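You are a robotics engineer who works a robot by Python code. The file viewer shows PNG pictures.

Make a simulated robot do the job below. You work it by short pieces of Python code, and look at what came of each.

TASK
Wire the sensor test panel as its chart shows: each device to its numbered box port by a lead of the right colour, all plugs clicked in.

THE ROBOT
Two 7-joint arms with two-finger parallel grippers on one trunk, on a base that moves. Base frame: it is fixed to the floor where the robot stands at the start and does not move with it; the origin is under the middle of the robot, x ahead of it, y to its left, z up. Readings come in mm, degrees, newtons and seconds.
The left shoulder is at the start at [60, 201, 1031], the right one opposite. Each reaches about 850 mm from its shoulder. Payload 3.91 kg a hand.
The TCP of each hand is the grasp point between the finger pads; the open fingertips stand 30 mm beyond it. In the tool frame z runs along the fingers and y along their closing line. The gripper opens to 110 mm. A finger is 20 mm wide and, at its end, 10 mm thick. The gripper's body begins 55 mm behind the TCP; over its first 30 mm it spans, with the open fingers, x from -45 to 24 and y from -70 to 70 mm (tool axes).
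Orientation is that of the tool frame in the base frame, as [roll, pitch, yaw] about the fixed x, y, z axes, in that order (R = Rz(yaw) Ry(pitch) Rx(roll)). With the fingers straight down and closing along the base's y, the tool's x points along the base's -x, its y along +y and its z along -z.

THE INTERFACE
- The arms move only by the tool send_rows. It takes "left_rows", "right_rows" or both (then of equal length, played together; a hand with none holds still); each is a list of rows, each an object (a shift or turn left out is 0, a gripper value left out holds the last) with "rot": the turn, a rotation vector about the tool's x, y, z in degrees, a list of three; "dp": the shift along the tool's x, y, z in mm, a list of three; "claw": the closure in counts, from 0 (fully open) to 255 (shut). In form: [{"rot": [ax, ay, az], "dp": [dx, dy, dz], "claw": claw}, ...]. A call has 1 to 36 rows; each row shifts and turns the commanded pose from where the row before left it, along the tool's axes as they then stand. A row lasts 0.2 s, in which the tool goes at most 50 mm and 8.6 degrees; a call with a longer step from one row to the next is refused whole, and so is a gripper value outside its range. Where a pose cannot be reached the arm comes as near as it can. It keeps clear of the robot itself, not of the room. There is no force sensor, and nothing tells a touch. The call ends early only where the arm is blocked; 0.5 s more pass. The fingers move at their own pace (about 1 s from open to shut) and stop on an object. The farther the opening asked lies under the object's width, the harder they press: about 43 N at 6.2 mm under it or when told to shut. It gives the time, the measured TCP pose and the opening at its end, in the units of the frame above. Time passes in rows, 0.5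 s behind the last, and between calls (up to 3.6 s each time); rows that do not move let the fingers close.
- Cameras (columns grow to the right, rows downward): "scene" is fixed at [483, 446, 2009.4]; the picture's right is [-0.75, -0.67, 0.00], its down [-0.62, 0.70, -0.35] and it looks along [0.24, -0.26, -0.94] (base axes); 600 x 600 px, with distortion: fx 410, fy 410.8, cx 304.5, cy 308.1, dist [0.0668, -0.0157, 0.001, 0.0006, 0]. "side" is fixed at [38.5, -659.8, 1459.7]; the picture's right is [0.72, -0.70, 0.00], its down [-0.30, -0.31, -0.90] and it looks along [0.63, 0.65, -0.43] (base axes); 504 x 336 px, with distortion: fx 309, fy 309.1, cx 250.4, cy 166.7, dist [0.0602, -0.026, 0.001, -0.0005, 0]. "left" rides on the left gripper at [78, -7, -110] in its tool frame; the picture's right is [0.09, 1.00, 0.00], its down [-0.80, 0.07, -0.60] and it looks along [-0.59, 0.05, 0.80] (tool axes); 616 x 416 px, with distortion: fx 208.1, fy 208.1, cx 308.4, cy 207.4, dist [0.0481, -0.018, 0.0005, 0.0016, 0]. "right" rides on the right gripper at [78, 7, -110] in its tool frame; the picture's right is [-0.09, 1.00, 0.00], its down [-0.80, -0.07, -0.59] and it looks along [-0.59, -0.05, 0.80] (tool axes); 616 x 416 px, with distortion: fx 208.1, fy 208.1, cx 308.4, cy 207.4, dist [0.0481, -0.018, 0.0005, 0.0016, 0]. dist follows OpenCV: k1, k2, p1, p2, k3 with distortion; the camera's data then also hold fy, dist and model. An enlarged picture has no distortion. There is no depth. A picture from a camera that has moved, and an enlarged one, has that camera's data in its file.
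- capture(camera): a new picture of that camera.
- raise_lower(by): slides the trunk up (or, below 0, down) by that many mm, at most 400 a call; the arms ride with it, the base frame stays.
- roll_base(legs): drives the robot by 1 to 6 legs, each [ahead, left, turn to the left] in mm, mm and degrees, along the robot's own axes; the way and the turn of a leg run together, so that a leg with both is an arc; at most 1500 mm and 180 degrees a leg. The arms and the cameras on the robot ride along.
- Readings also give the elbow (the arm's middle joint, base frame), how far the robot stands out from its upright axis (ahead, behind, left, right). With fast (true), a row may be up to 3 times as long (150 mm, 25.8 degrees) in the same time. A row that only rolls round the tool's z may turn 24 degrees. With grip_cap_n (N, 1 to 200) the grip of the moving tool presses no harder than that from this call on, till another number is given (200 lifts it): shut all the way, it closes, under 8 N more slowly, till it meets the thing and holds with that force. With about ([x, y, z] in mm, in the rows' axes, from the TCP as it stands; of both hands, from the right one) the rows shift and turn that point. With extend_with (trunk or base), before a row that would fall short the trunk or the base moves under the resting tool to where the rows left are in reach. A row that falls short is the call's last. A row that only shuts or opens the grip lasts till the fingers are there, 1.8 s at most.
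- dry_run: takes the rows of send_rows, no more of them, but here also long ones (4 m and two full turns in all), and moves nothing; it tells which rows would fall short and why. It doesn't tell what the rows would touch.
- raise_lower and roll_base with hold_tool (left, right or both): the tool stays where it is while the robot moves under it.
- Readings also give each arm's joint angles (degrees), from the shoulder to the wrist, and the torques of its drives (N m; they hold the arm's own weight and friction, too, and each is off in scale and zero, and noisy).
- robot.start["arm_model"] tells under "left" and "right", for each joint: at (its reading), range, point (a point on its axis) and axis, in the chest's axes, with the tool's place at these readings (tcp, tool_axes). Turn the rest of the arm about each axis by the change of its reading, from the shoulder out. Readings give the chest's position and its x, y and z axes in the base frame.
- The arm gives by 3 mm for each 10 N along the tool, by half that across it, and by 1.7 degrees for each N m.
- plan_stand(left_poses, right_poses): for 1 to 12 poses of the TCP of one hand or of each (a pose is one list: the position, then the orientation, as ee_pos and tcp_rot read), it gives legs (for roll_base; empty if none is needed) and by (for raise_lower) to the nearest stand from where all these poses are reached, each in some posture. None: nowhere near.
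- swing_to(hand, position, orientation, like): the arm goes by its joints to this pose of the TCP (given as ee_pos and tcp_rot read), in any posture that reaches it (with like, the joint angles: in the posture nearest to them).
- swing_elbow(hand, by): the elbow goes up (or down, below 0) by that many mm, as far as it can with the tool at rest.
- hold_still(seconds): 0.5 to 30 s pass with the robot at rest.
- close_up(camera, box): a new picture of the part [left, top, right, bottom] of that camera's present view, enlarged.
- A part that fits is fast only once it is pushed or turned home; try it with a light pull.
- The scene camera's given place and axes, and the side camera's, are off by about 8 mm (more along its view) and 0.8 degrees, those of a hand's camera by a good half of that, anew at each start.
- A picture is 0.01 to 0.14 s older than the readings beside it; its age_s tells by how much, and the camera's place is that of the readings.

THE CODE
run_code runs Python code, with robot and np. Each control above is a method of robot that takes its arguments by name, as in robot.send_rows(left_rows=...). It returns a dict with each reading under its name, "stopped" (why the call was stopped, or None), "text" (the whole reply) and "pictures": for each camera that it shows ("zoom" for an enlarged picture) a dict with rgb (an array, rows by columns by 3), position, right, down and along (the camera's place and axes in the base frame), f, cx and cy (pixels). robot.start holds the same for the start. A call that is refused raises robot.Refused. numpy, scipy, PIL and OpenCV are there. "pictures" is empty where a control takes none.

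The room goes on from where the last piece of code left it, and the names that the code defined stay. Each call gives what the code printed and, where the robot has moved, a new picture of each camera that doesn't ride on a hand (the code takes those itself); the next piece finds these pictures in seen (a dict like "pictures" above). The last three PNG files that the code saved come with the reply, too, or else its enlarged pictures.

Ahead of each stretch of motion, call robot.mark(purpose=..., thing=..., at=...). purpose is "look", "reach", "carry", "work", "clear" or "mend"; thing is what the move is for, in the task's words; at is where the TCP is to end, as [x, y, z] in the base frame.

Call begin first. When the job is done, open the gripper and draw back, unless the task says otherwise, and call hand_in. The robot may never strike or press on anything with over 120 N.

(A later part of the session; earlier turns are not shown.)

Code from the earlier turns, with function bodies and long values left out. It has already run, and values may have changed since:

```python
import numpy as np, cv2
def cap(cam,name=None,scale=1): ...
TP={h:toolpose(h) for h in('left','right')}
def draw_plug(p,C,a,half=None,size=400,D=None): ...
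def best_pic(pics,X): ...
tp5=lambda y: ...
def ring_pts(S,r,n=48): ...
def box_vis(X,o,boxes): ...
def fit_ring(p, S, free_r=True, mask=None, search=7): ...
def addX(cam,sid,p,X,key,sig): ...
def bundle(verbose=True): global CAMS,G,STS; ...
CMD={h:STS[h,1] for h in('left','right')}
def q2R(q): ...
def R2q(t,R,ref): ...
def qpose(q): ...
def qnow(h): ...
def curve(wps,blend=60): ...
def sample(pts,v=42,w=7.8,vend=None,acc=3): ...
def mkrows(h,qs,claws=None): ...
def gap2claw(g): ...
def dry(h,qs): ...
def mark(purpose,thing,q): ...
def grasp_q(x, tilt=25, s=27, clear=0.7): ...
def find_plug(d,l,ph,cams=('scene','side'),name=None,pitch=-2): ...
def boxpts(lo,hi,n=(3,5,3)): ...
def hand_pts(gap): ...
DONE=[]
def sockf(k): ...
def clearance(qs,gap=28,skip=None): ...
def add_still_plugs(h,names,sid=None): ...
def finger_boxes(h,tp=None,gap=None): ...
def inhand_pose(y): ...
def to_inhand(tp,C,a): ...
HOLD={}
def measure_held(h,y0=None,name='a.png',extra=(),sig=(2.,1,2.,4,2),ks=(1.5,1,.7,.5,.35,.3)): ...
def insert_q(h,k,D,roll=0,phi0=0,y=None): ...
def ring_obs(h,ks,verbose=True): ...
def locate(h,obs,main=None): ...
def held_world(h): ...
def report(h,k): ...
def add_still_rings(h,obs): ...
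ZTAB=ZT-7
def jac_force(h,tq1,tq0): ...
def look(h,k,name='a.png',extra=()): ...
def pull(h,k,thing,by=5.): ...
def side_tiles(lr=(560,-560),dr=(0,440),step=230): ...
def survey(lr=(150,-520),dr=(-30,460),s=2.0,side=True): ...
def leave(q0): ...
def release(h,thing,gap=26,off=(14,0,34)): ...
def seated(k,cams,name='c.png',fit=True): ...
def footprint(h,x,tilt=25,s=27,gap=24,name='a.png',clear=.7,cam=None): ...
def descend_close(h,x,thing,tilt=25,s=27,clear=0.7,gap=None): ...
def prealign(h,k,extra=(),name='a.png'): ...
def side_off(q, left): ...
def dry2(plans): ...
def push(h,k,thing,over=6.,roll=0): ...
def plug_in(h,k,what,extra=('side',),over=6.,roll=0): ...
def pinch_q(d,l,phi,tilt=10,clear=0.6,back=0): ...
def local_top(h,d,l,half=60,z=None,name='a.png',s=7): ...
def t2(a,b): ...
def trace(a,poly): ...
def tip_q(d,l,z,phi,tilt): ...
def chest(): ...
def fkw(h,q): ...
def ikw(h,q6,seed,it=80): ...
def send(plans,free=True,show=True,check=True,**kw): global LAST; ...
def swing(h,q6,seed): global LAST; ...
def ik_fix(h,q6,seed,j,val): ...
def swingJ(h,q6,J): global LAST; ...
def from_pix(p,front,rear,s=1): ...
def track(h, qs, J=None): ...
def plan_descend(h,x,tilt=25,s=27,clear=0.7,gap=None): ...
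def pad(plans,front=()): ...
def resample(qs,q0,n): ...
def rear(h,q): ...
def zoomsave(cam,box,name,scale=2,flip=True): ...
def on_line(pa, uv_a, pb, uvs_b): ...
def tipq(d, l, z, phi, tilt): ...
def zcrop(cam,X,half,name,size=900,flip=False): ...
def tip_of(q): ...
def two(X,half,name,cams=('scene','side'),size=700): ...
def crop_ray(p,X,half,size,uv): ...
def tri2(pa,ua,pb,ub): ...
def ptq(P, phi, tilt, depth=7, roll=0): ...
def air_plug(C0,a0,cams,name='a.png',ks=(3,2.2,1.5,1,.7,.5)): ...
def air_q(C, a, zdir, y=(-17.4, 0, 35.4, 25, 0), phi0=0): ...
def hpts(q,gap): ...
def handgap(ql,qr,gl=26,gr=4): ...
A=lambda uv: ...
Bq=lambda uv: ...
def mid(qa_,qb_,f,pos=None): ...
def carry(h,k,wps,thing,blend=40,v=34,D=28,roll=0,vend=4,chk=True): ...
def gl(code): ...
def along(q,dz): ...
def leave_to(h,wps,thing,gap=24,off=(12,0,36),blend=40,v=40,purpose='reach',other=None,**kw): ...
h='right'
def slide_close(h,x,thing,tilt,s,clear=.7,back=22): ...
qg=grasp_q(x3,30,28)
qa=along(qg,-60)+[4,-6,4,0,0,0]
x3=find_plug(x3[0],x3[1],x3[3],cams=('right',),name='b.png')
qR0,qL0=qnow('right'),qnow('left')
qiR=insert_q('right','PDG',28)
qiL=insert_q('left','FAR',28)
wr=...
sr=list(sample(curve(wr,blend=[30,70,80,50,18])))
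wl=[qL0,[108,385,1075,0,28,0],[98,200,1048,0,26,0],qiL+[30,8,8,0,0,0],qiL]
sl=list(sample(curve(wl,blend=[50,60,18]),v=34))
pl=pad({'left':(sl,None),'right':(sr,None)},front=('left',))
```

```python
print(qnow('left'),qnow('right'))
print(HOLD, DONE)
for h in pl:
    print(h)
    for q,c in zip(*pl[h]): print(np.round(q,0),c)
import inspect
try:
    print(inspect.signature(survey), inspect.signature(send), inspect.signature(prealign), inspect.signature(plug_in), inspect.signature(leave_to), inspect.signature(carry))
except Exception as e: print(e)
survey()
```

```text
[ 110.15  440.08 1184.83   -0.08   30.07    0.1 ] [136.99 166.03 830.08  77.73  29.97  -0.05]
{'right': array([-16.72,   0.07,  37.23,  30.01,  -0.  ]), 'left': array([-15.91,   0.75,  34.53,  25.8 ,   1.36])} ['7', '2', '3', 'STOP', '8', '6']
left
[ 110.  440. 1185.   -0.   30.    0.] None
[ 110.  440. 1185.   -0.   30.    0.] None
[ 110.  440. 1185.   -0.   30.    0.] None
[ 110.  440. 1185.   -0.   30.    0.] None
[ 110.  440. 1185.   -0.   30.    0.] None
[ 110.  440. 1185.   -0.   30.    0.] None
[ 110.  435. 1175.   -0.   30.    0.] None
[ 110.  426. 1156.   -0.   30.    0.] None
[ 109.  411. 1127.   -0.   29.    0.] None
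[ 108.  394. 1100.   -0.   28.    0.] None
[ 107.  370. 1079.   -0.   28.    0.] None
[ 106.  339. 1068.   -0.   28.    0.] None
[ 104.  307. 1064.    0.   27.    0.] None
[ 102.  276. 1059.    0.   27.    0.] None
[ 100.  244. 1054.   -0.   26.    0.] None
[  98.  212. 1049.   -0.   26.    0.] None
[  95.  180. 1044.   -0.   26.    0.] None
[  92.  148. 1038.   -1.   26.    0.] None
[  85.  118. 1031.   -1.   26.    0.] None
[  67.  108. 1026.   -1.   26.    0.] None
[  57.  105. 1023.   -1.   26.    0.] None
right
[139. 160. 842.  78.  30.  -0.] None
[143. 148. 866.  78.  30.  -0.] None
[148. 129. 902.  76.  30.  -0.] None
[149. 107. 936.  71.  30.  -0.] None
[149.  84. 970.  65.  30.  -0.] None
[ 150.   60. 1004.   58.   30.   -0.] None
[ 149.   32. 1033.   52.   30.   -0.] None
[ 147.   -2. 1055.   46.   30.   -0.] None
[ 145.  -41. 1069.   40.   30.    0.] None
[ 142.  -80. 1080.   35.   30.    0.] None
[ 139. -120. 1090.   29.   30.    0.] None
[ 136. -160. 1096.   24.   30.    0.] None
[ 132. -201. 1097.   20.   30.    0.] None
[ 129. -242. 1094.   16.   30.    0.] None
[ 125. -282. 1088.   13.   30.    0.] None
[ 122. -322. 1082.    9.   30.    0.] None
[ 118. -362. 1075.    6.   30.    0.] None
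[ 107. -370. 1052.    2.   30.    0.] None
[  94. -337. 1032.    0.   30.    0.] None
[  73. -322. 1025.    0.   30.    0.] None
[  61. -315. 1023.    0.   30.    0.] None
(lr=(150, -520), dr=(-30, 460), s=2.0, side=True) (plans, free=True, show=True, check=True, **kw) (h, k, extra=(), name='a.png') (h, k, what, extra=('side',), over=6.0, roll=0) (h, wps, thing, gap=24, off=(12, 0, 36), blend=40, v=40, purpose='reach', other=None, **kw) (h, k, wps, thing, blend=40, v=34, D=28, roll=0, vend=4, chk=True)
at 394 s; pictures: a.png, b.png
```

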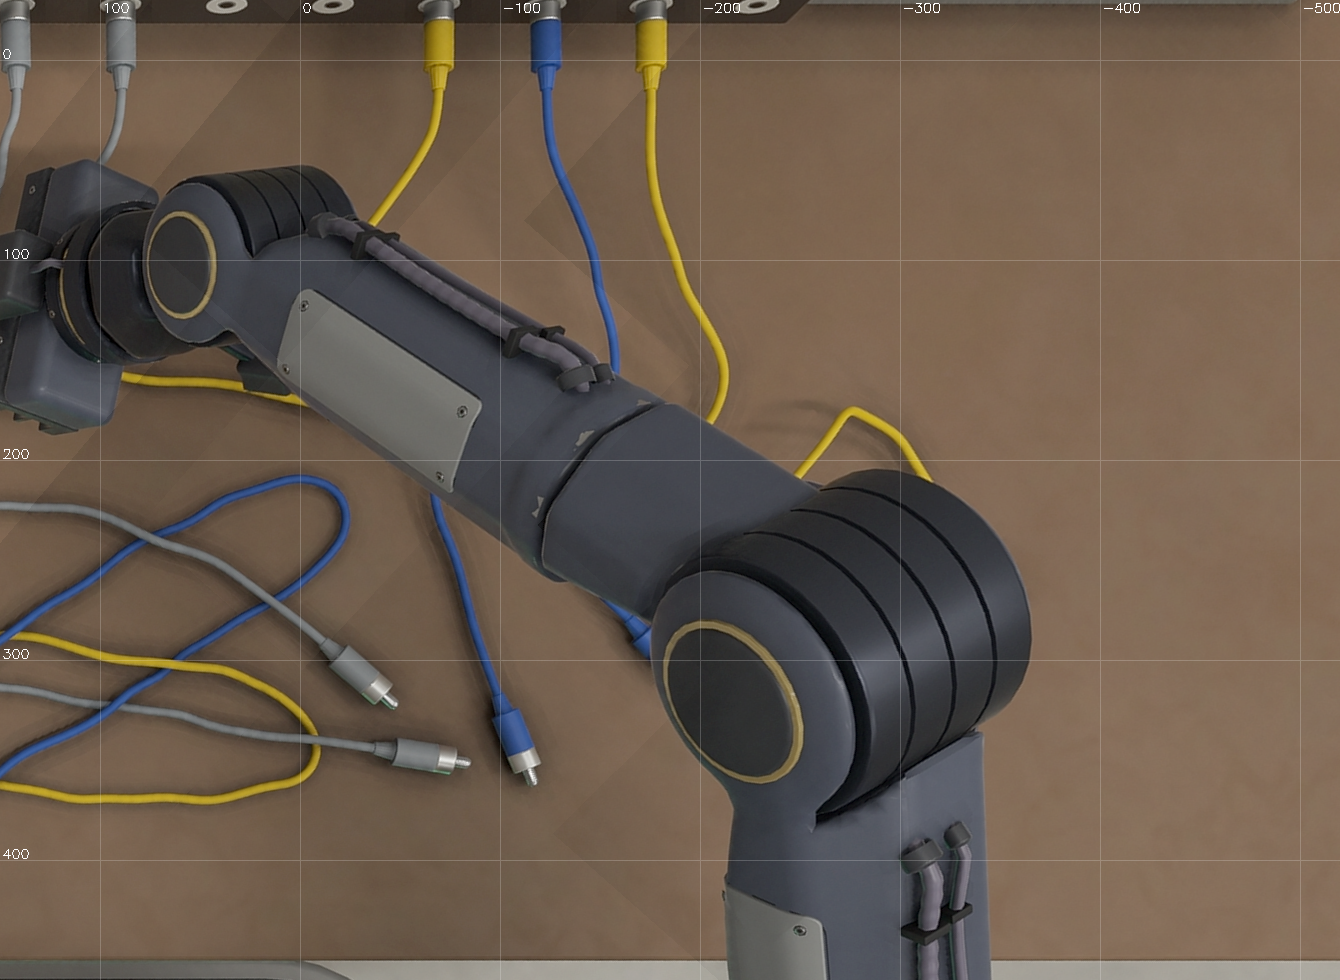

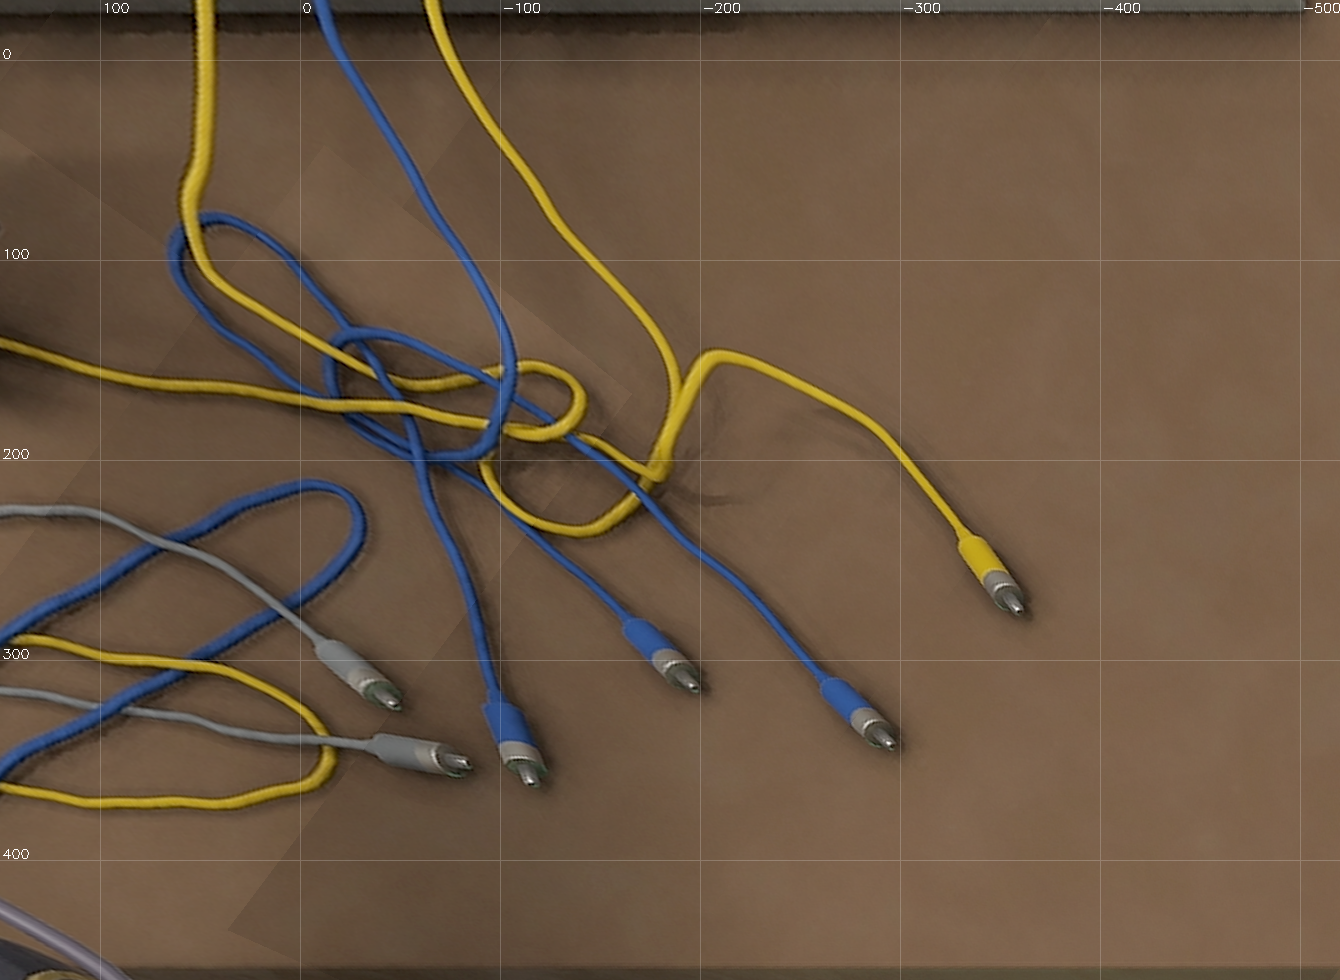

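```python
mark('carry','yellow lead plug to PAD GATE, grey lead plug to FAR BEAM',qiR)
r=send(pl,free=True)
print(qnow('left'),qnow('right'))
cap('side','a.png',2)
cap('scene','b.png',2)
```

```text
left t 399.2 rows 21 q [  57.4  105.  1023.2   -1.4   25.8    0. ] err [-0.9 -0.4  0.2 -0.1  0.2  0. ] gap 12.5 J [-25  40 -11  75 -24  48  26]
right t 399.2 rows 21 q [  61.1 -315.  1022.9    0.    30.     0. ] err [ 1.7 -1.3 -0.2 -0.1  0.   0.1] gap 11.9 J [-20  34 -44  79  18  41 -27]
[  57.18  104.86 1023.21   -1.38   25.84    0.  ] [  61.57 -315.35 1022.82   -0.03   30.01    0.01]
at 400 s; pictures: scene, side, a.png, b.png
```

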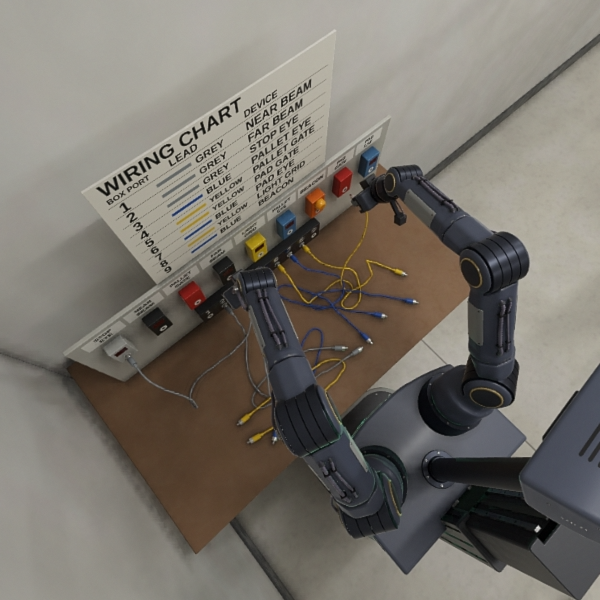

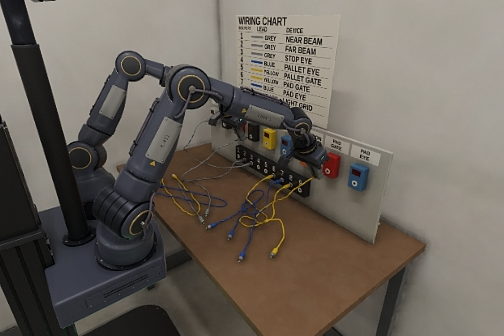

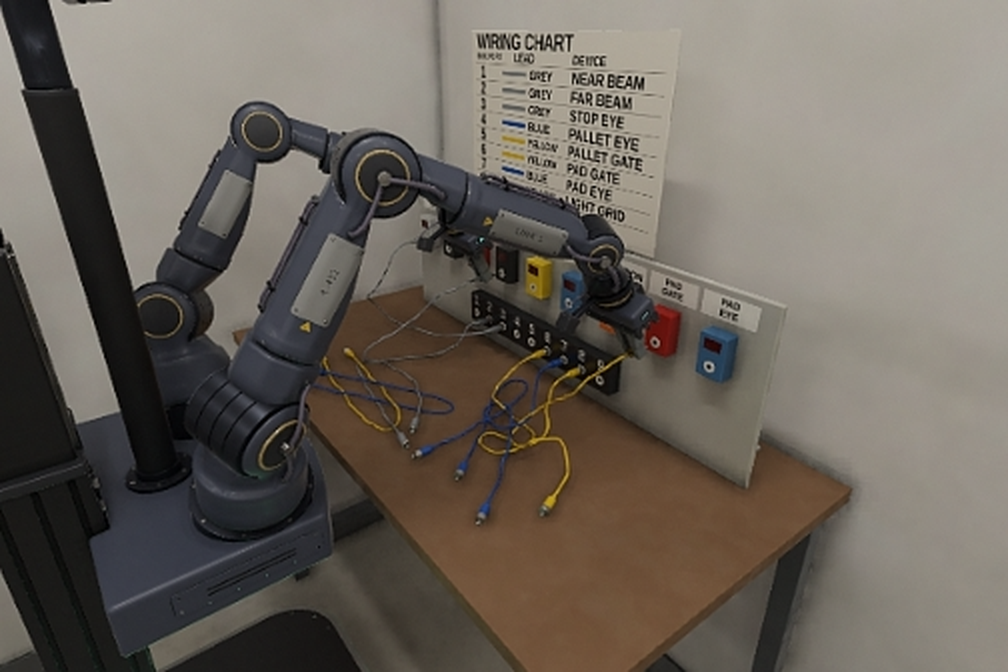

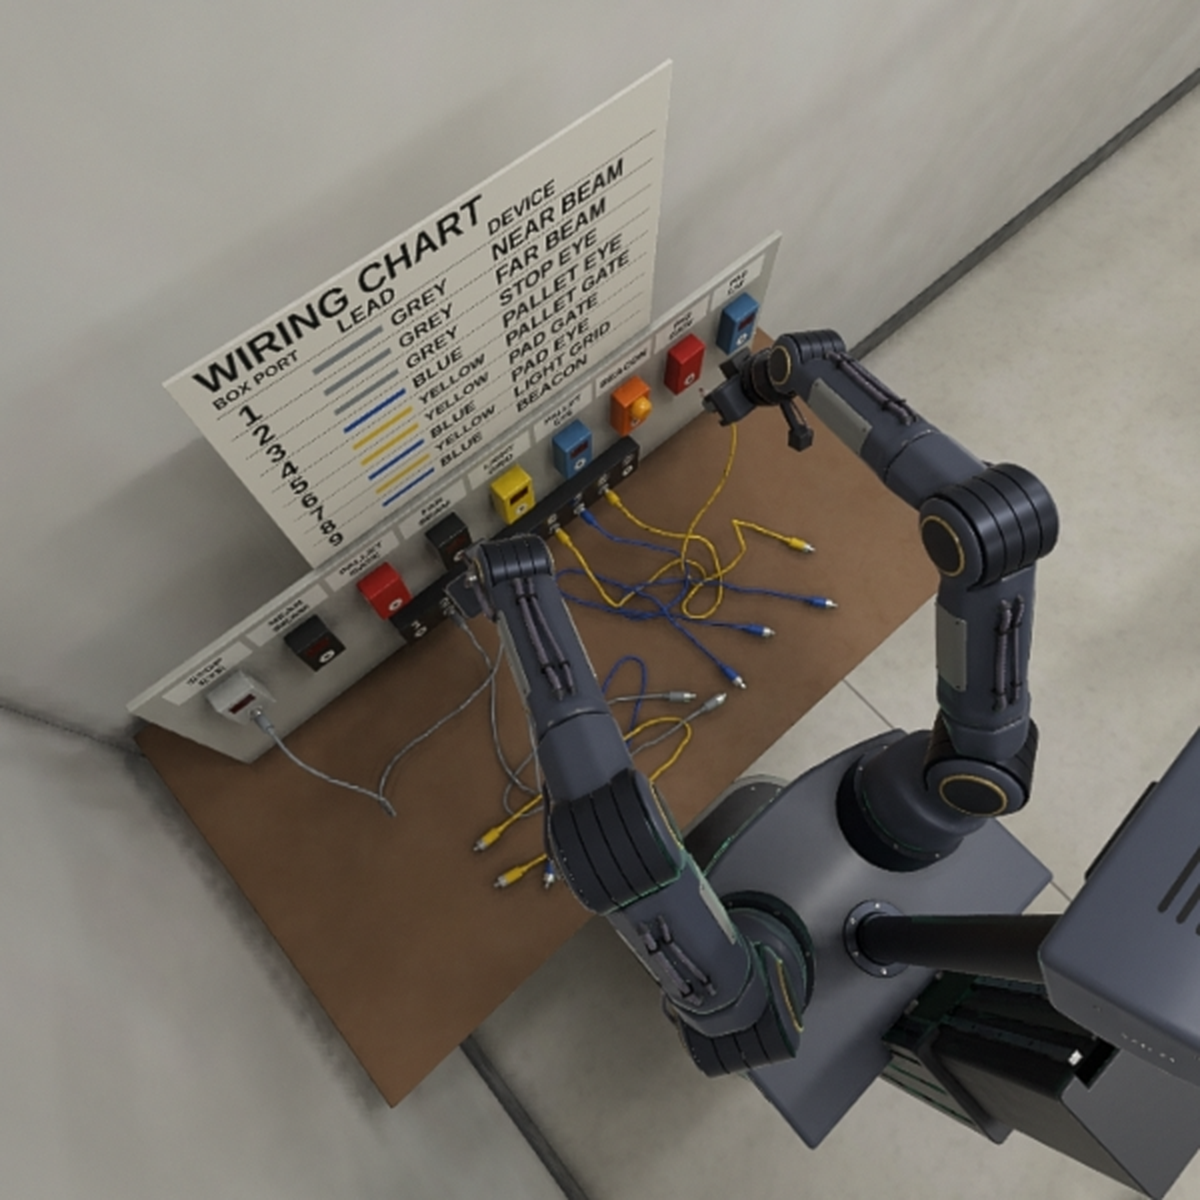

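```python
a=prealign('right','PDG',extra=('side',),name='a.png')
b=prealign('left','FAR',extra=(),name='b.png')
print(a,b)
```

```text
3,  0.99, -0.06],
       [-0.44,  0.  , -0.9 ]]), array([-13.,   8., -60.]), array([13., 25.,  5.])), (array([ 863.3 ,  245.01, 1023.27]), array([[-0.89,  0.14,  0.43],
       [ 0.13,  0.99, -0.06],
       [-0.44,  0.  , -0.9 ]]), array([-13., -25., -60.]), array([13., -8.,  5.])), (array([ 863.3 ,  245.01, 1023.27]), array([[-0.89,  0.14,  0.43],
       [ 0.13,  0.99, -0.06],
       [-0.44,  0.  , -0.9 ]]), array([ -45.,  -75., -130.]), array([ 25.,  75., -54.]))], 'F': array([[[0.6 , 0.6 , 0.6 , ..., 0.56, 0.56, 0.55],
        [0.6 , 0.6 , 0.6 , ..., 0.56, 0.56, 0.56],
        [0.6 , 0.6 , 0.6 , ..., 0.57, 0.57, 0.57],
        ...,
        [0.24, 0.24, 0.24, ..., 0.23, 0.23, 0.23],
        [0.24, 0.24, 0.24, ..., 0.23, 0.23, 0.23],
        [0.24, 0.24, 0.24, ..., 0.23, 0.23, 0.23]],

       [[0.62, 0.62, 0.62, ..., 0.59, 0.59, 0.58],
        [0.62, 0.62, 0.62, ..., 0.59, 0.59, 0.59],
        [0.62, 0.62, 0.63, ..., 0.59, 0.59, 0.59],
        ...,
        [0.24, 0.24, 0.24, ..., 0.24, 0.24, 0.24],
        [0.24, 0.24, 0.24, ..., 0.24, 0.24, 0.24],
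        [0.25, 0.25, 0.24, ..., 0.24, 0.24, 0.24]],

       [[0.59, 0.6 , 0.6 , ..., 0.56, 0.57, 0.56],
        [0.59, 0.6 , 0.6 , ..., 0.57, 0.57, 0.57],
        [0.6 , 0.6 , 0.6 , ..., 0.57, 0.58, 0.58],
        ...,
        [0.24, 0.24, 0.24, ..., 0.23, 0.23, 0.23],
        [0.24, 0.24, 0.24, ..., 0.24, 0.23, 0.23],
        [0.24, 0.24, 0.24, ..., 0.24, 0.24, 0.24]]], shape=(3, 417, 616), dtype=float32)}, array([919.74, 238.15, 998.69]), np.float64(9.469914182331879), 32), ('LIGHT', {'position': array([ 752.12,  253.67, 1087.31]), 'right': array([ 0.06,  1.  , -0.04]), 'down': array([0.47, 0.01, 0.88]), 'along': array([ 0.88, -0.07, -0.47]), 'f': 1265.4, 'cx': 1028.9, 'cy': 250.2, 'age_s': 0.022, 'rgb': array([[[59, 62, 59],
        [58, 62, 59],
        [57, 61, 58],
        ...,
        [55, 61, 58],
        [56, 61, 57],
        [55, 59, 56]],

       [[59, 63, 59],
        [59, 62, 58],
        [60, 63, 59],
        ...,
        [56, 61, 58],
        [57, 62, 59],
        [56, 62, 58]],

       [[60, 63, 59],
        [60, 63, 59],
        [61, 64, 60],
        ...,
        [56, 61, 58],
        [59, 64, 61],
        [58, 64, 61]],

       ...,

       [[87, 92, 85],
        [87, 92, 85],
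        [87, 91, 84],
        ...,
        [19, 20, 19],
        [19, 20, 20],
        [19, 18, 20]],

       [[87, 92, 86],
        [88, 93, 86],
        [88, 92, 85],
        ...,
        [18, 19, 18],
        [19, 19, 19],
        [19, 19, 20]],

       [[88, 93, 87],
        [90, 94, 87],
        [90, 94, 86],
        ...,
        [19, 19, 18],
        [18, 19, 18],
        [18, 18, 18]]], shape=(417, 616, 3), dtype=uint8), 'boxes': [(array([ 863.3 ,  245.01, 1023.27]), array([[-0.89,  0.14,  0.43],
       [ 0.13,  0.99, -0.06],
       [-0.44,  0.  , -0.9 ]]), array([-10.6,   6.7, -60. ]), array([10.6, 18. , 30.5])), (array([ 863.3 ,  245.01, 1023.27]), array([[-0.89,  0.14,  0.43],
       [ 0.13,  0.99, -0.06],
       [-0.44,  0.  , -0.9 ]]), array([-10.6, -18. , -60. ]), array([10.6, -6.7, 30.5])), (array([ 863.3 ,  245.01, 1023.27]), array([[-0.89,  0.14,  0.43],
       [ 0.13,  0.99, -0.06],
       [-0.44,  0.  , -0.9 ]]), array([-13.,   8., -60.]), array([13., 25.,  5.])), (array([ 863.3 ,  245.01, 1023.27]), array([[-0.89,  0.14,  0.43],
       [ 0.13,  0.99, -0.06],
       [-0.44,  0.  , -0.9 ]]), array([-13., -25., -60.]), array([13., -8.,  5.])), (array([ 863.3 ,  245.01, 1023.27]), array([[-0.89,  0.14,  0.43],
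       [ 0.13,  0.99, -0.06],
       [-0.44,  0.  , -0.9 ]]), array([ -45.,  -75., -130.]), array([ 25.,  75., -54.]))], 'F': array([[[0.36, 0.36, 0.36, ..., 0.34, 0.35, 0.34],
        [0.36, 0.36, 0.36, ..., 0.35, 0.35, 0.35],
        [0.36, 0.36, 0.36, ..., 0.35, 0.35, 0.35],
        ...,
        [0.47, 0.47, 0.47, ..., 0.16, 0.16, 0.16],
        [0.47, 0.47, 0.47, ..., 0.16, 0.16, 0.16],
        [0.48, 0.48, 0.48, ..., 0.16, 0.16, 0.16]],

       [[0.37, 0.37, 0.37, ..., 0.37, 0.37, 0.36],
        [0.37, 0.37, 0.37, ..., 0.37, 0.37, 0.37],
        [0.38, 0.38, 0.38, ..., 0.37, 0.37, 0.38],
        ...,
        [0.49, 0.49, 0.48, ..., 0.16, 0.16, 0.16],
        [0.49, 0.49, 0.49, ..., 0.16, 0.16, 0.16],
        [0.49, 0.49, 0.49, ..., 0.16, 0.16, 0.16]],

       [[0.36, 0.36, 0.36, ..., 0.35, 0.35, 0.35],
        [0.36, 0.36, 0.36, ..., 0.36, 0.36, 0.36],
        [0.36, 0.36, 0.36, ..., 0.36, 0.36, 0.36],
        ...,
        [0.46, 0.46, 0.46, ..., 0.16, 0.16, 0.17],
        [0.47, 0.47, 0.46, ..., 0.16, 0.16, 0.16],
        [0.47, 0.47, 0.46, ..., 0.16, 0.16, 0.16]]], shape=(3, 417, 616), dtype=float32)}, array([907.56, 134.26, 998.57]), np.float64(9.399831765657538), 46), ('PLE', {'position': array([ 752.12,  253.67, 1087.31]), 'right': array([ 0.06,  1.  , -0.04]), 'down': array([0.47, 0.01, 0.88]), 'along': array([ 0.88, -0.07, -0.47]), 'f': 1246.0, 'cx': 1758.8, 'cy': 294.5, 'age_s': 0.022, 'rgb': array([[[ 84,  86,  80],
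        [ 84,  86,  80],
        [ 84,  85,  79],
        ...,
        [ 76,  81,  77],
        [ 77,  81,  78],
        [ 76,  81,  78]],

       [[ 83,  85,  79],
        [ 84,  85,  80],
        [ 85,  85,  80],
        ...,
        [ 76,  82,  78],
        [ 79,  83,  80],
        [ 78,  82,  79]],

       [[ 85,  86,  81],
        [ 85,  85,  80],
        [ 85,  85,  80],
        ...,
        [ 76,  81,  78],
        [ 78,  83,  80],
        [ 77,  81,  79]],

       ...,

       [[ 98, 100,  94],
        [ 98,  99,  93],
        [ 97,  98,  93],
        ...,
        [ 59,  63,  61],
        [ 57,  62,  60],
        [ 58,  63,  61]],

       [[ 98, 100,  94],
        [ 97,  99,  92],
        [ 96,  98,  91],
        ...,
        [ 57,  62,  59],
        [ 58,  63,  60],
        [ 57,  62,  59]],

       [[101, 103,  95],
        [ 99, 101,  94],
        [ 97, 100,  93],
        ...,
        [ 58,  64,  61],
        [ 58,  64,  61],
        [ 62,  68,  65]]], shape=(417, 616, 3), dtype=uint8), 'boxes': [(array([ 863.3 ,  245.01, 1023.27]), array([[-0.89,  0.14,  0.43],
       [ 0.13,  0.99, -0.06],
       [-0.44,  0.  , -0.9 ]]), array([-10.6,   6.7, -60. ]), array([10.6, 18. , 30.5])), (array([ 863.3 ,  245.01, 1023.27]), array([[-0.89,  0.14,  0.43],
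       [ 0.13,  0.99, -0.06],
       [-0.44,  0.  , -0.9 ]]), array([-10.6, -18. , -60. ]), array([10.6, -6.7, 30.5])), (array([ 863.3 ,  245.01, 1023.27]), array([[-0.89,  0.14,  0.43],
       [ 0.13,  0.99, -0.06],
       [-0.44,  0.  , -0.9 ]]), array([-13.,   8., -60.]), array([13., 25.,  5.])), (array([ 863.3 ,  245.01, 1023.27]), array([[-0.89,  0.14,  0.43],
       [ 0.13,  0.99, -0.06],
       [-0.44,  0.  , -0.9 ]]), array([-13., -25., -60.]), array([13., -8.,  5.])), (array([ 863.3 ,  245.01, 1023.27]), array([[-0.89,  0.14,  0.43],
       [ 0.13,  0.99, -0.06],
       [-0.44,  0.  , -0.9 ]]), array([ -45.,  -75., -130.]), array([ 25.,  75., -54.]))], 'F': array([[[0.46, 0.46, 0.46, ..., 0.43, 0.43, 0.43],
        [0.46, 0.46, 0.46, ..., 0.43, 0.43, 0.43],
        [0.46, 0.46, 0.46, ..., 0.43, 0.43, 0.43],
        ...,
        [0.51, 0.51, 0.5 , ..., 0.35, 0.35, 0.35],
        [0.51, 0.51, 0.5 , ..., 0.35, 0.35, 0.36],
        [0.52, 0.51, 0.51, ..., 0.35, 0.36, 0.36]],

       [[0.47, 0.47, 0.46, ..., 0.45, 0.45, 0.45],
        [0.47, 0.46, 0.46, ..., 0.45, 0.45, 0.45],
        [0.47, 0.46, 0.46, ..., 0.45, 0.45, 0.45],
        ...,
        [0.52, 0.51, 0.51, ..., 0.37, 0.37, 0.37],
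        [0.52, 0.52, 0.51, ..., 0.38, 0.38, 0.38],
        [0.53, 0.52, 0.51, ..., 0.38, 0.38, 0.39]],

       [[0.44, 0.44, 0.44, ..., 0.44, 0.44, 0.44],
        [0.44, 0.44, 0.44, ..., 0.44, 0.44, 0.44],
        [0.45, 0.44, 0.44, ..., 0.44, 0.44, 0.44],
        ...,
        [0.5 , 0.49, 0.49, ..., 0.37, 0.36, 0.36],
        [0.5 , 0.49, 0.49, ..., 0.37, 0.36, 0.37],
        [0.5 , 0.5 , 0.49, ..., 0.37, 0.37, 0.37]]], shape=(3, 417, 616), dtype=float32)}, array([895.36,  30.31, 998.36]), np.float64(9.434934538165075), 48)]
at 400 s; pictures: a.png, b.png
```

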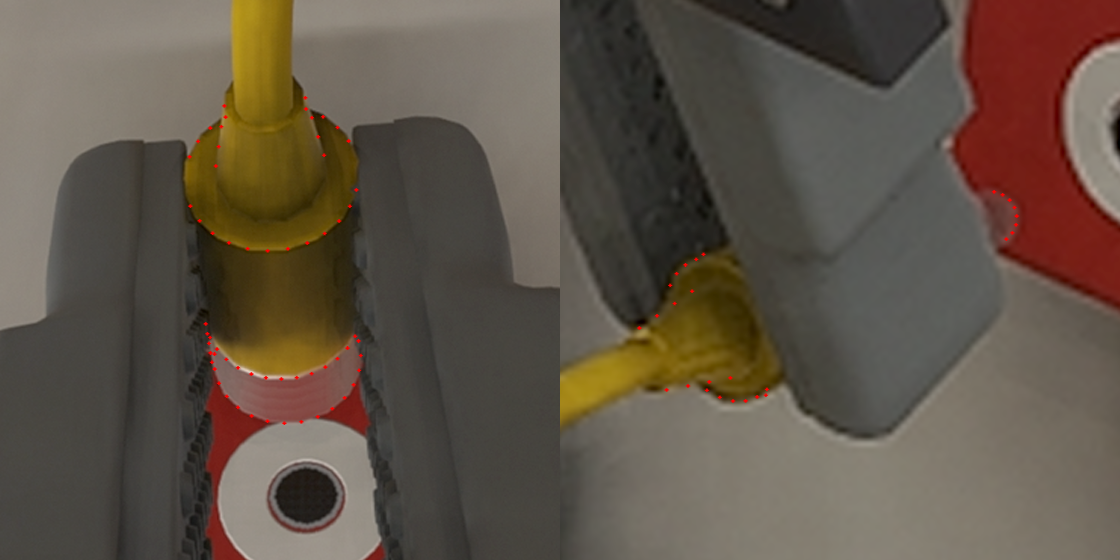

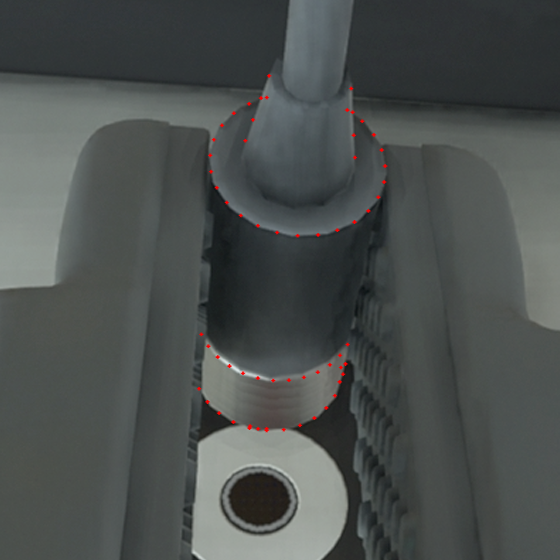

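```python
a=prealign('right','PDG',extra=('side',),name='a.png')
b=prealign('left','FAR',extra=(),name='b.png')
print(HOLD)
import os
for n in ('a.png','b.png'):
    os.remove(n)
```

```text
rings [('PLE', np.float64(9.49), 48), ('BEAC', np.float64(9.49), 48), ('PDG', np.float64(9.48), 36), ('PDE', np.float64(9.46), 48)]
locate: shift (d,l,z) [ 0.   -0.06 -0.02] rot [ 0.01 -0.    0.01] rms 0.44
held [-17.24   0.21  38.16  29.69   0.31] change [ 0.05  0.   -0.08  0.02  0.03] {'n': 85, 'med': 0.3216409311880593, 'good': 74}
face (d,l,z) [29.31 -0.8  -1.3 ] tip [20.11 -0.76 -1.25] yaw 0.2 pitch 0.3
rings [('NEAR', np.float64(9.55), 48), ('PLG', np.float64(9.52), 48), ('FAR', np.float64(9.51), 32), ('LIGHT', np.float64(9.43), 46), ('PLE', np.float64(9.46), 48)]
locate: shift (d,l,z) [-0.01 -0.   -0.01] rot [-0.  0.  0.] rms 0.56
held [-15.68  -0.04  34.37  26.06  -0.11] change [ 0.   -0.02  0.06  0.01 -0.02] {'n': 60, 'med': 0.34991586790645746, 'good': 50}
face (d,l,z) [28.52 -0.55  0.94] tip [19.32 -0.79  0.91] yaw -1.5 pitch -0.2
{'right': array([-17.24,   0.21,  38.16,  29.69,   0.31]), 'left': array([-15.68,  -0.04,  34.37,  26.06,  -0.11])}
at 400 s; pictures: 1162_zoom.png, 1163_zoom.png, 1164_zoom.png
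```

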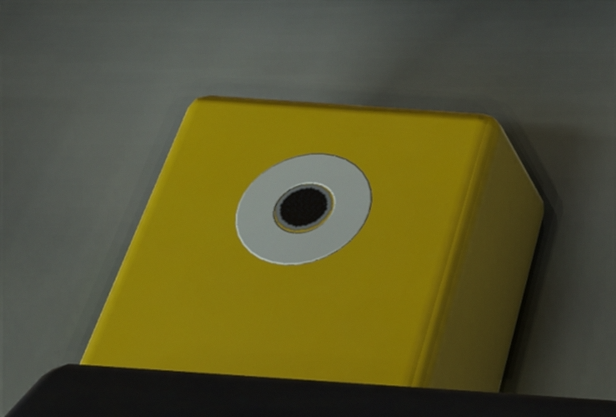

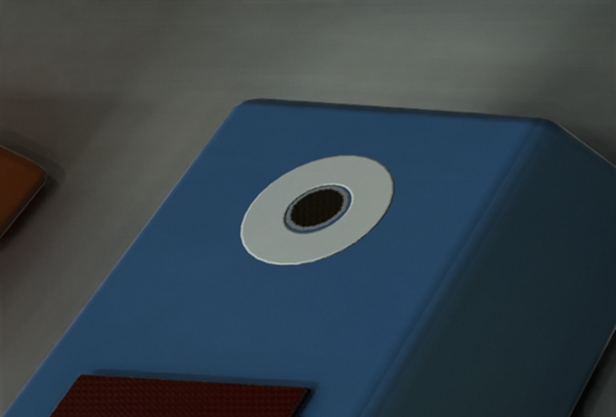

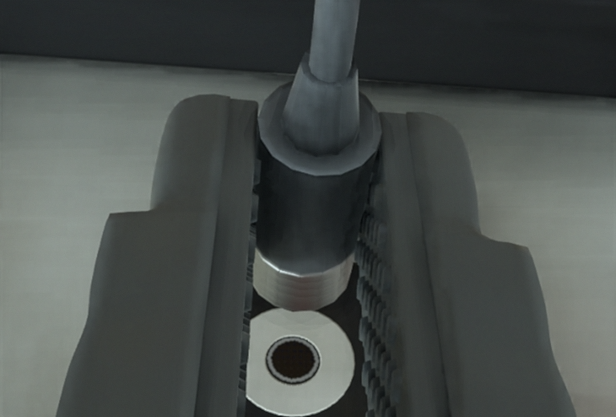

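```python
ok=plug_in('right','PDG','yellow plug into PAD GATE',extra=('side',))
print(ok,DONE)
```

```text
right t 401.3 rows 7 q [  27.9 -315.  1023.6   -0.3   29.7    0. ] err [ 4.8 -0.7  0.5  0.1 -0.7  0.2] gap 11.9 J [-17  40 -42  70  19  46 -25]
force by torques (n,l,z) [7.7 0.  2.3]
rings ['BEAC', 'PDE']
locate: shift (d,l,z) [ 2.18  0.45 -0.01] rot [ 0.04  0.01 -0.01] rms 0.29
held [-17.08  -0.07  38.74  30.54  -0.22] change [ 0.16 -0.28  0.58  0.85 -0.53] {'n': 85, 'med': 0.3234372985727344, 'good': 73}
face (d,l,z) [-0.39 -0.21 -0.57] tip [-9.59 -0.28 -0.78] yaw -0.4 pitch -1.3
right t 402.0 rows 2 q [  36.9 -315.  1023.6   -0.3   29.7    0. ] err [-3.5  0.4  0.1  0.1  0.4  0.1] gap 11.9 J [-17  38 -42  72  19  44 -26]
force change by torques (n,l,z) [-21.1   2.4   4.3]
rings ['BEAC', 'PDE']
locate: shift (d,l,z) [-0.68 -0.27 -0.28] rot [-0.02 -0.   -0.02] rms 0.31
held [-17.07  -0.08  38.72  30.52  -0.22] change [ 0.01 -0.01 -0.02 -0.01  0.  ] {'n': 84, 'med': 0.3802013046509435, 'good': 69}
face (d,l,z) [-0.37 -0.24 -0.58] tip [-9.57 -0.32 -0.66] yaw -0.5 pitch -0.5
HOLDS
True ['7', '2', '3', 'STOP', '8', '6', 'PDG']
at 402 s; pictures: scene, side, c.png
```

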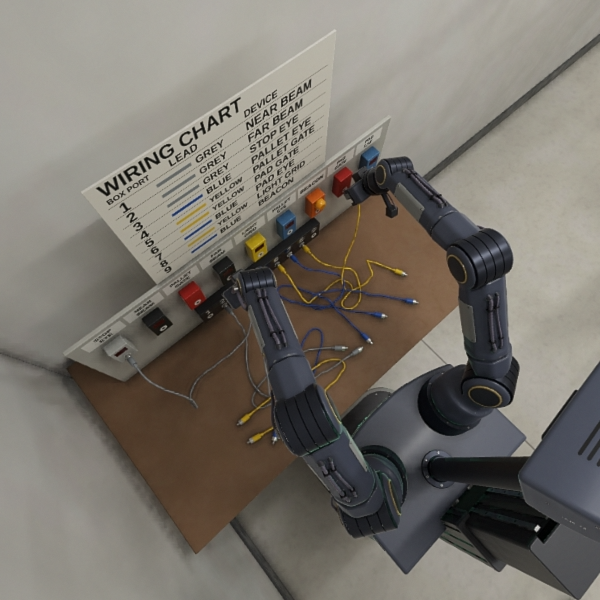

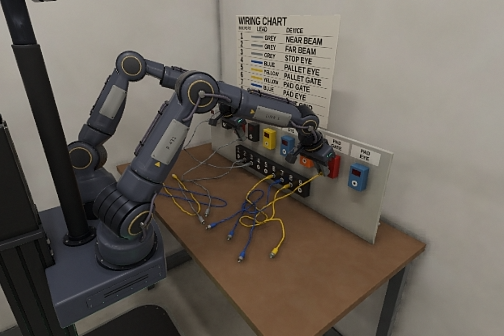

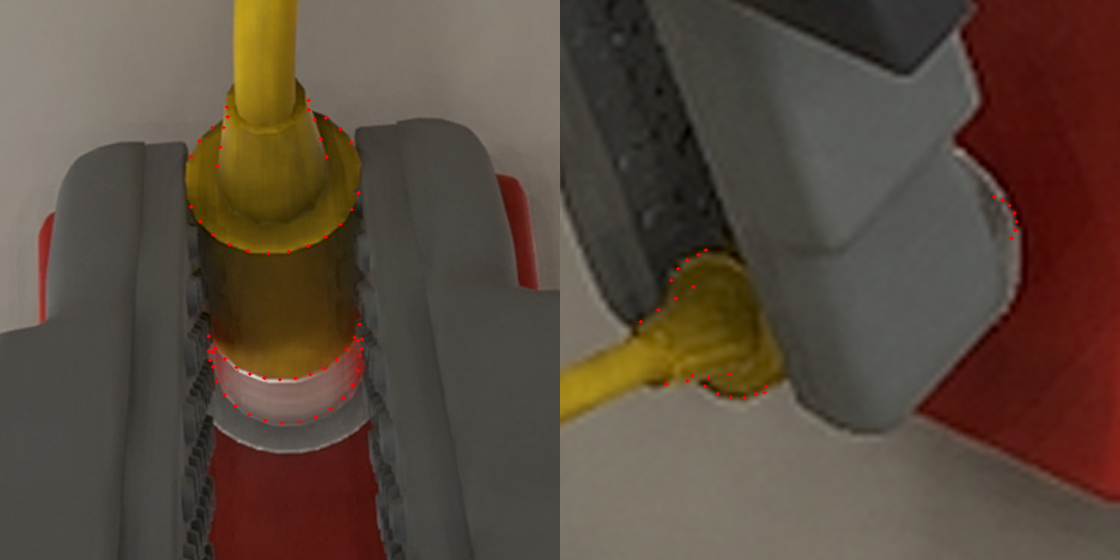

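```python
b=prealign('left','FAR',extra=(),name='b.png')
ok=plug_in('left','FAR','grey plug into FAR BEAM',extra=())
print(ok,DONE)
```

```text
rings [('NEAR', np.float64(9.59), 47), ('PLG', np.float64(9.57), 48), ('FAR', np.float64(9.55), 33), ('LIGHT', np.float64(9.49), 46), ('PLE', np.float64(9.52), 48)]
locate: shift (d,l,z) [-0.92  0.13 -0.64] rot [0.01 0.   0.03] rms 0.53
held [-15.68  -0.05  34.36  26.05  -0.12] change [-0.   -0.   -0.01 -0.02 -0.01] {'n': 59, 'med': 0.3642354269393151, 'good': 49}
face (d,l,z) [27.6  -0.4   0.31] tip [18.4  -0.63  0.29] yaw -1.4 pitch -0.1
left t 403.7 rows 7 q [  23.2  105.  1023.     0.1   26.     0. ] err [ 5.  -0.7  0.8 -0.1 -0.7  0.3] gap 12.5 J [-24  45 -10  66 -23  52  24]
force by torques (n,l,z) [13.7 -0.5 -0.2]
rings ['NEAR', 'PLG', 'LIGHT']
locate: shift (d,l,z) [2.71 0.32 0.12] rot [ 0.16 -0.    0.04] rms 0.52
held [-15.86   0.02  35.04  26.33  -0.04] change [-0.17  0.06  0.68  0.29  0.08] {'n': 58, 'med': 0.46457350708145967, 'good': 42}
face (d,l,z) [-0.01  0.03 -0.11] tip [-9.21  0.05 -0.23] yaw 0.1 pitch -0.8
left t 407.1 rows 2 q [  32.2  105.  1023.     0.1   26.    -0. ] err [-2.4 -0.1 -0.3 -0.2  0.4  0.1] gap 12.5 J [-24  44 -11  68 -24  50  25]
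force change by torques (n,l,z) [-18.4   0.8   1.9]
rings ['NEAR', 'PLG', 'LIGHT']
locate: shift (d,l,z) [-0.68  0.08  0.42] rot [ 0.02 -0.01  0.02] rms 0.47
held [-15.9   -0.05  34.86  26.07  -0.11] change [-0.04 -0.07 -0.18 -0.26 -0.07] {'n': 60, 'med': 0.4010973479934019, 'good': 45}
face (d,l,z) [ 0.12 -0.01  0.  ] tip [-9.08 -0.02  0.04] yaw -0.0 pitch 0.2
HOLDS
True ['7', '2', '3', 'STOP', '8', '6', 'PDG', 'FAR']
at 409 s; pictures: scene, side, b.png, c.png
```

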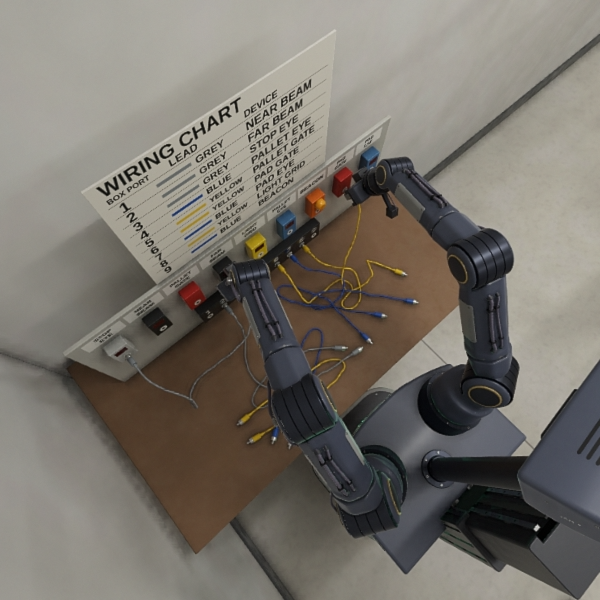

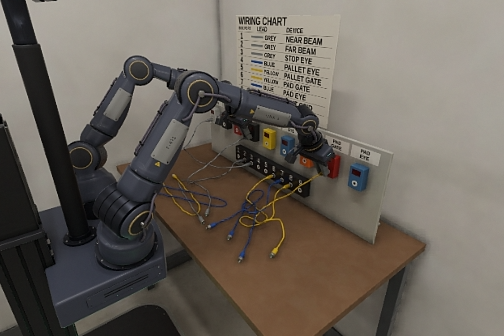

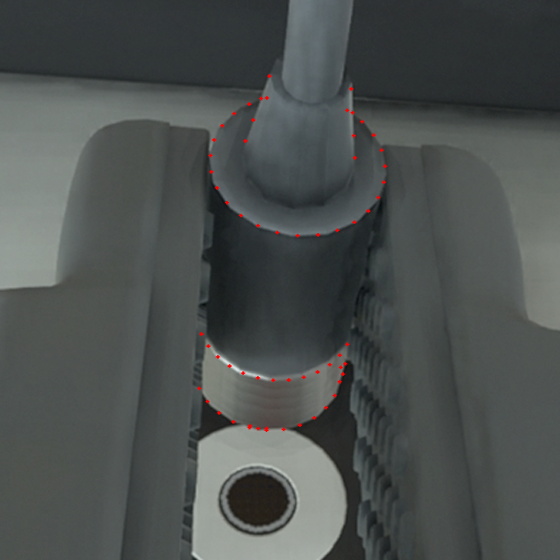

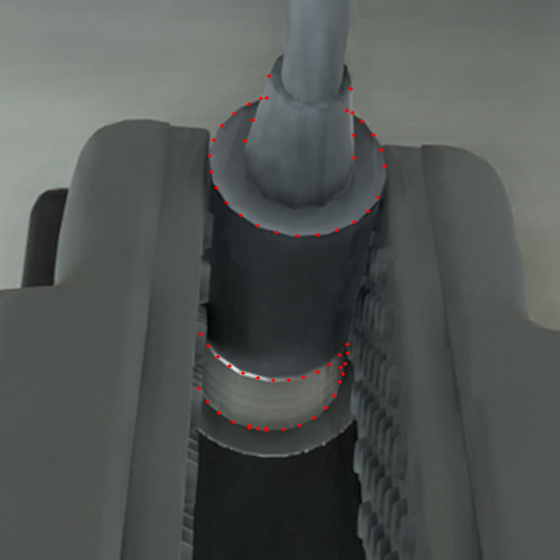

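```python
survey((420,-400),(-30,460),1.8)
```

```text
at 411 s; pictures: a.png, b.png
```

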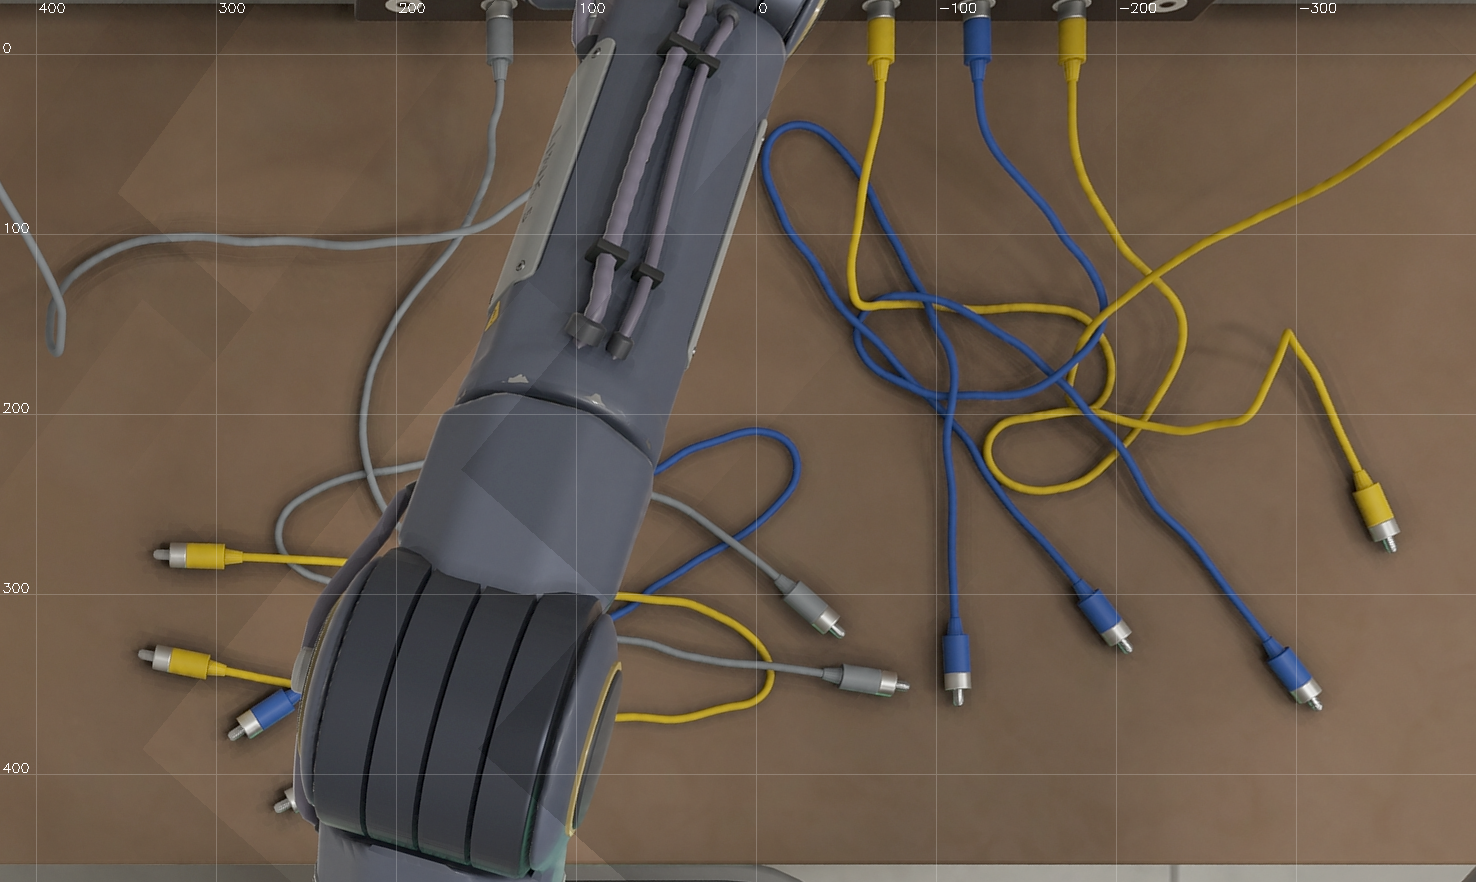

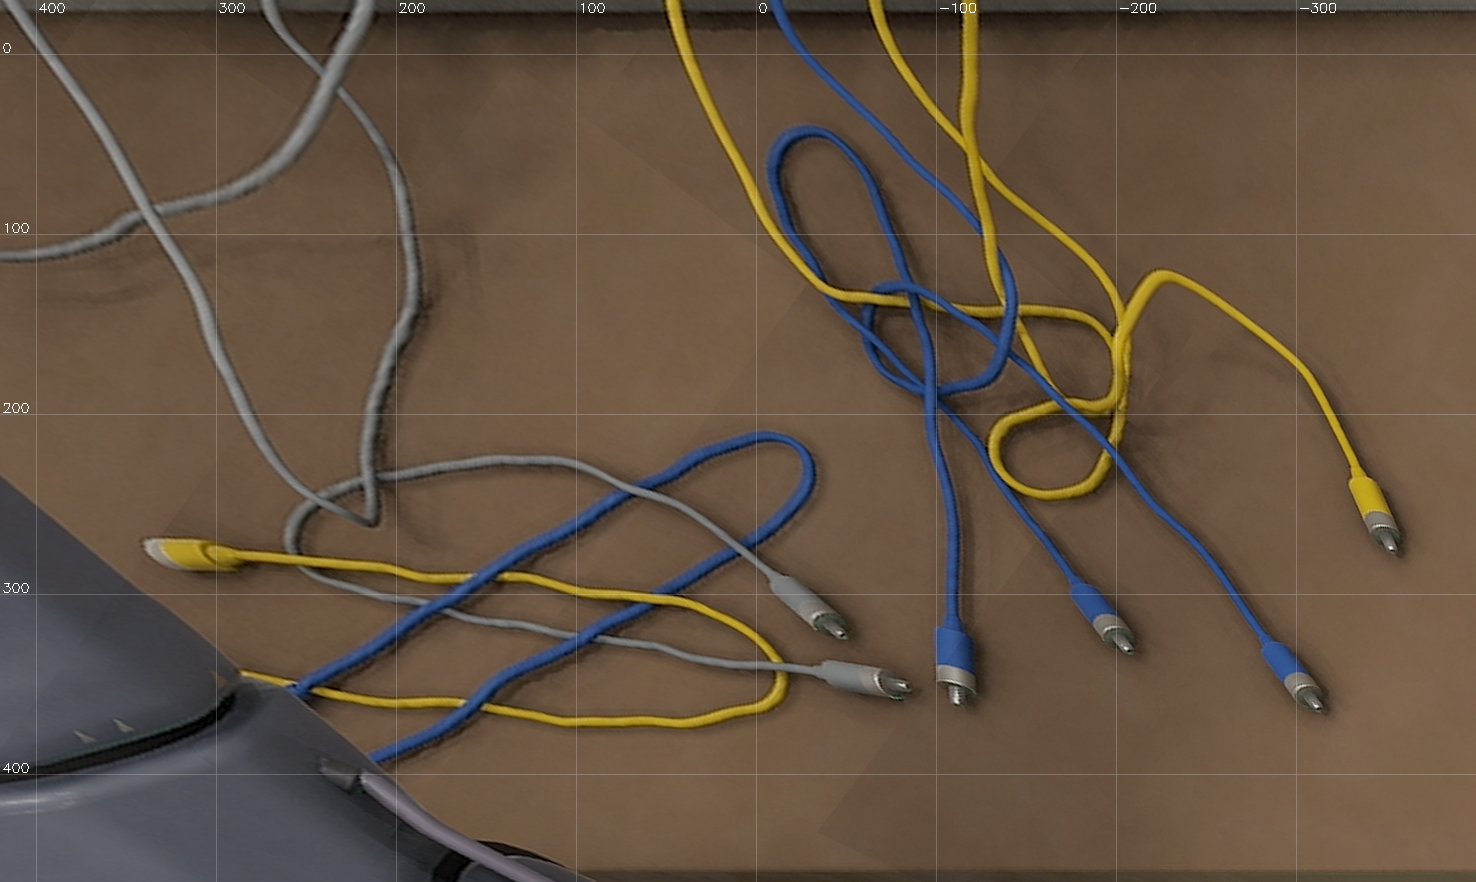

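```python
survey((20,-300),(20,280),4.5)
```

```text
at 411 s; pictures: a.png, b.png
```

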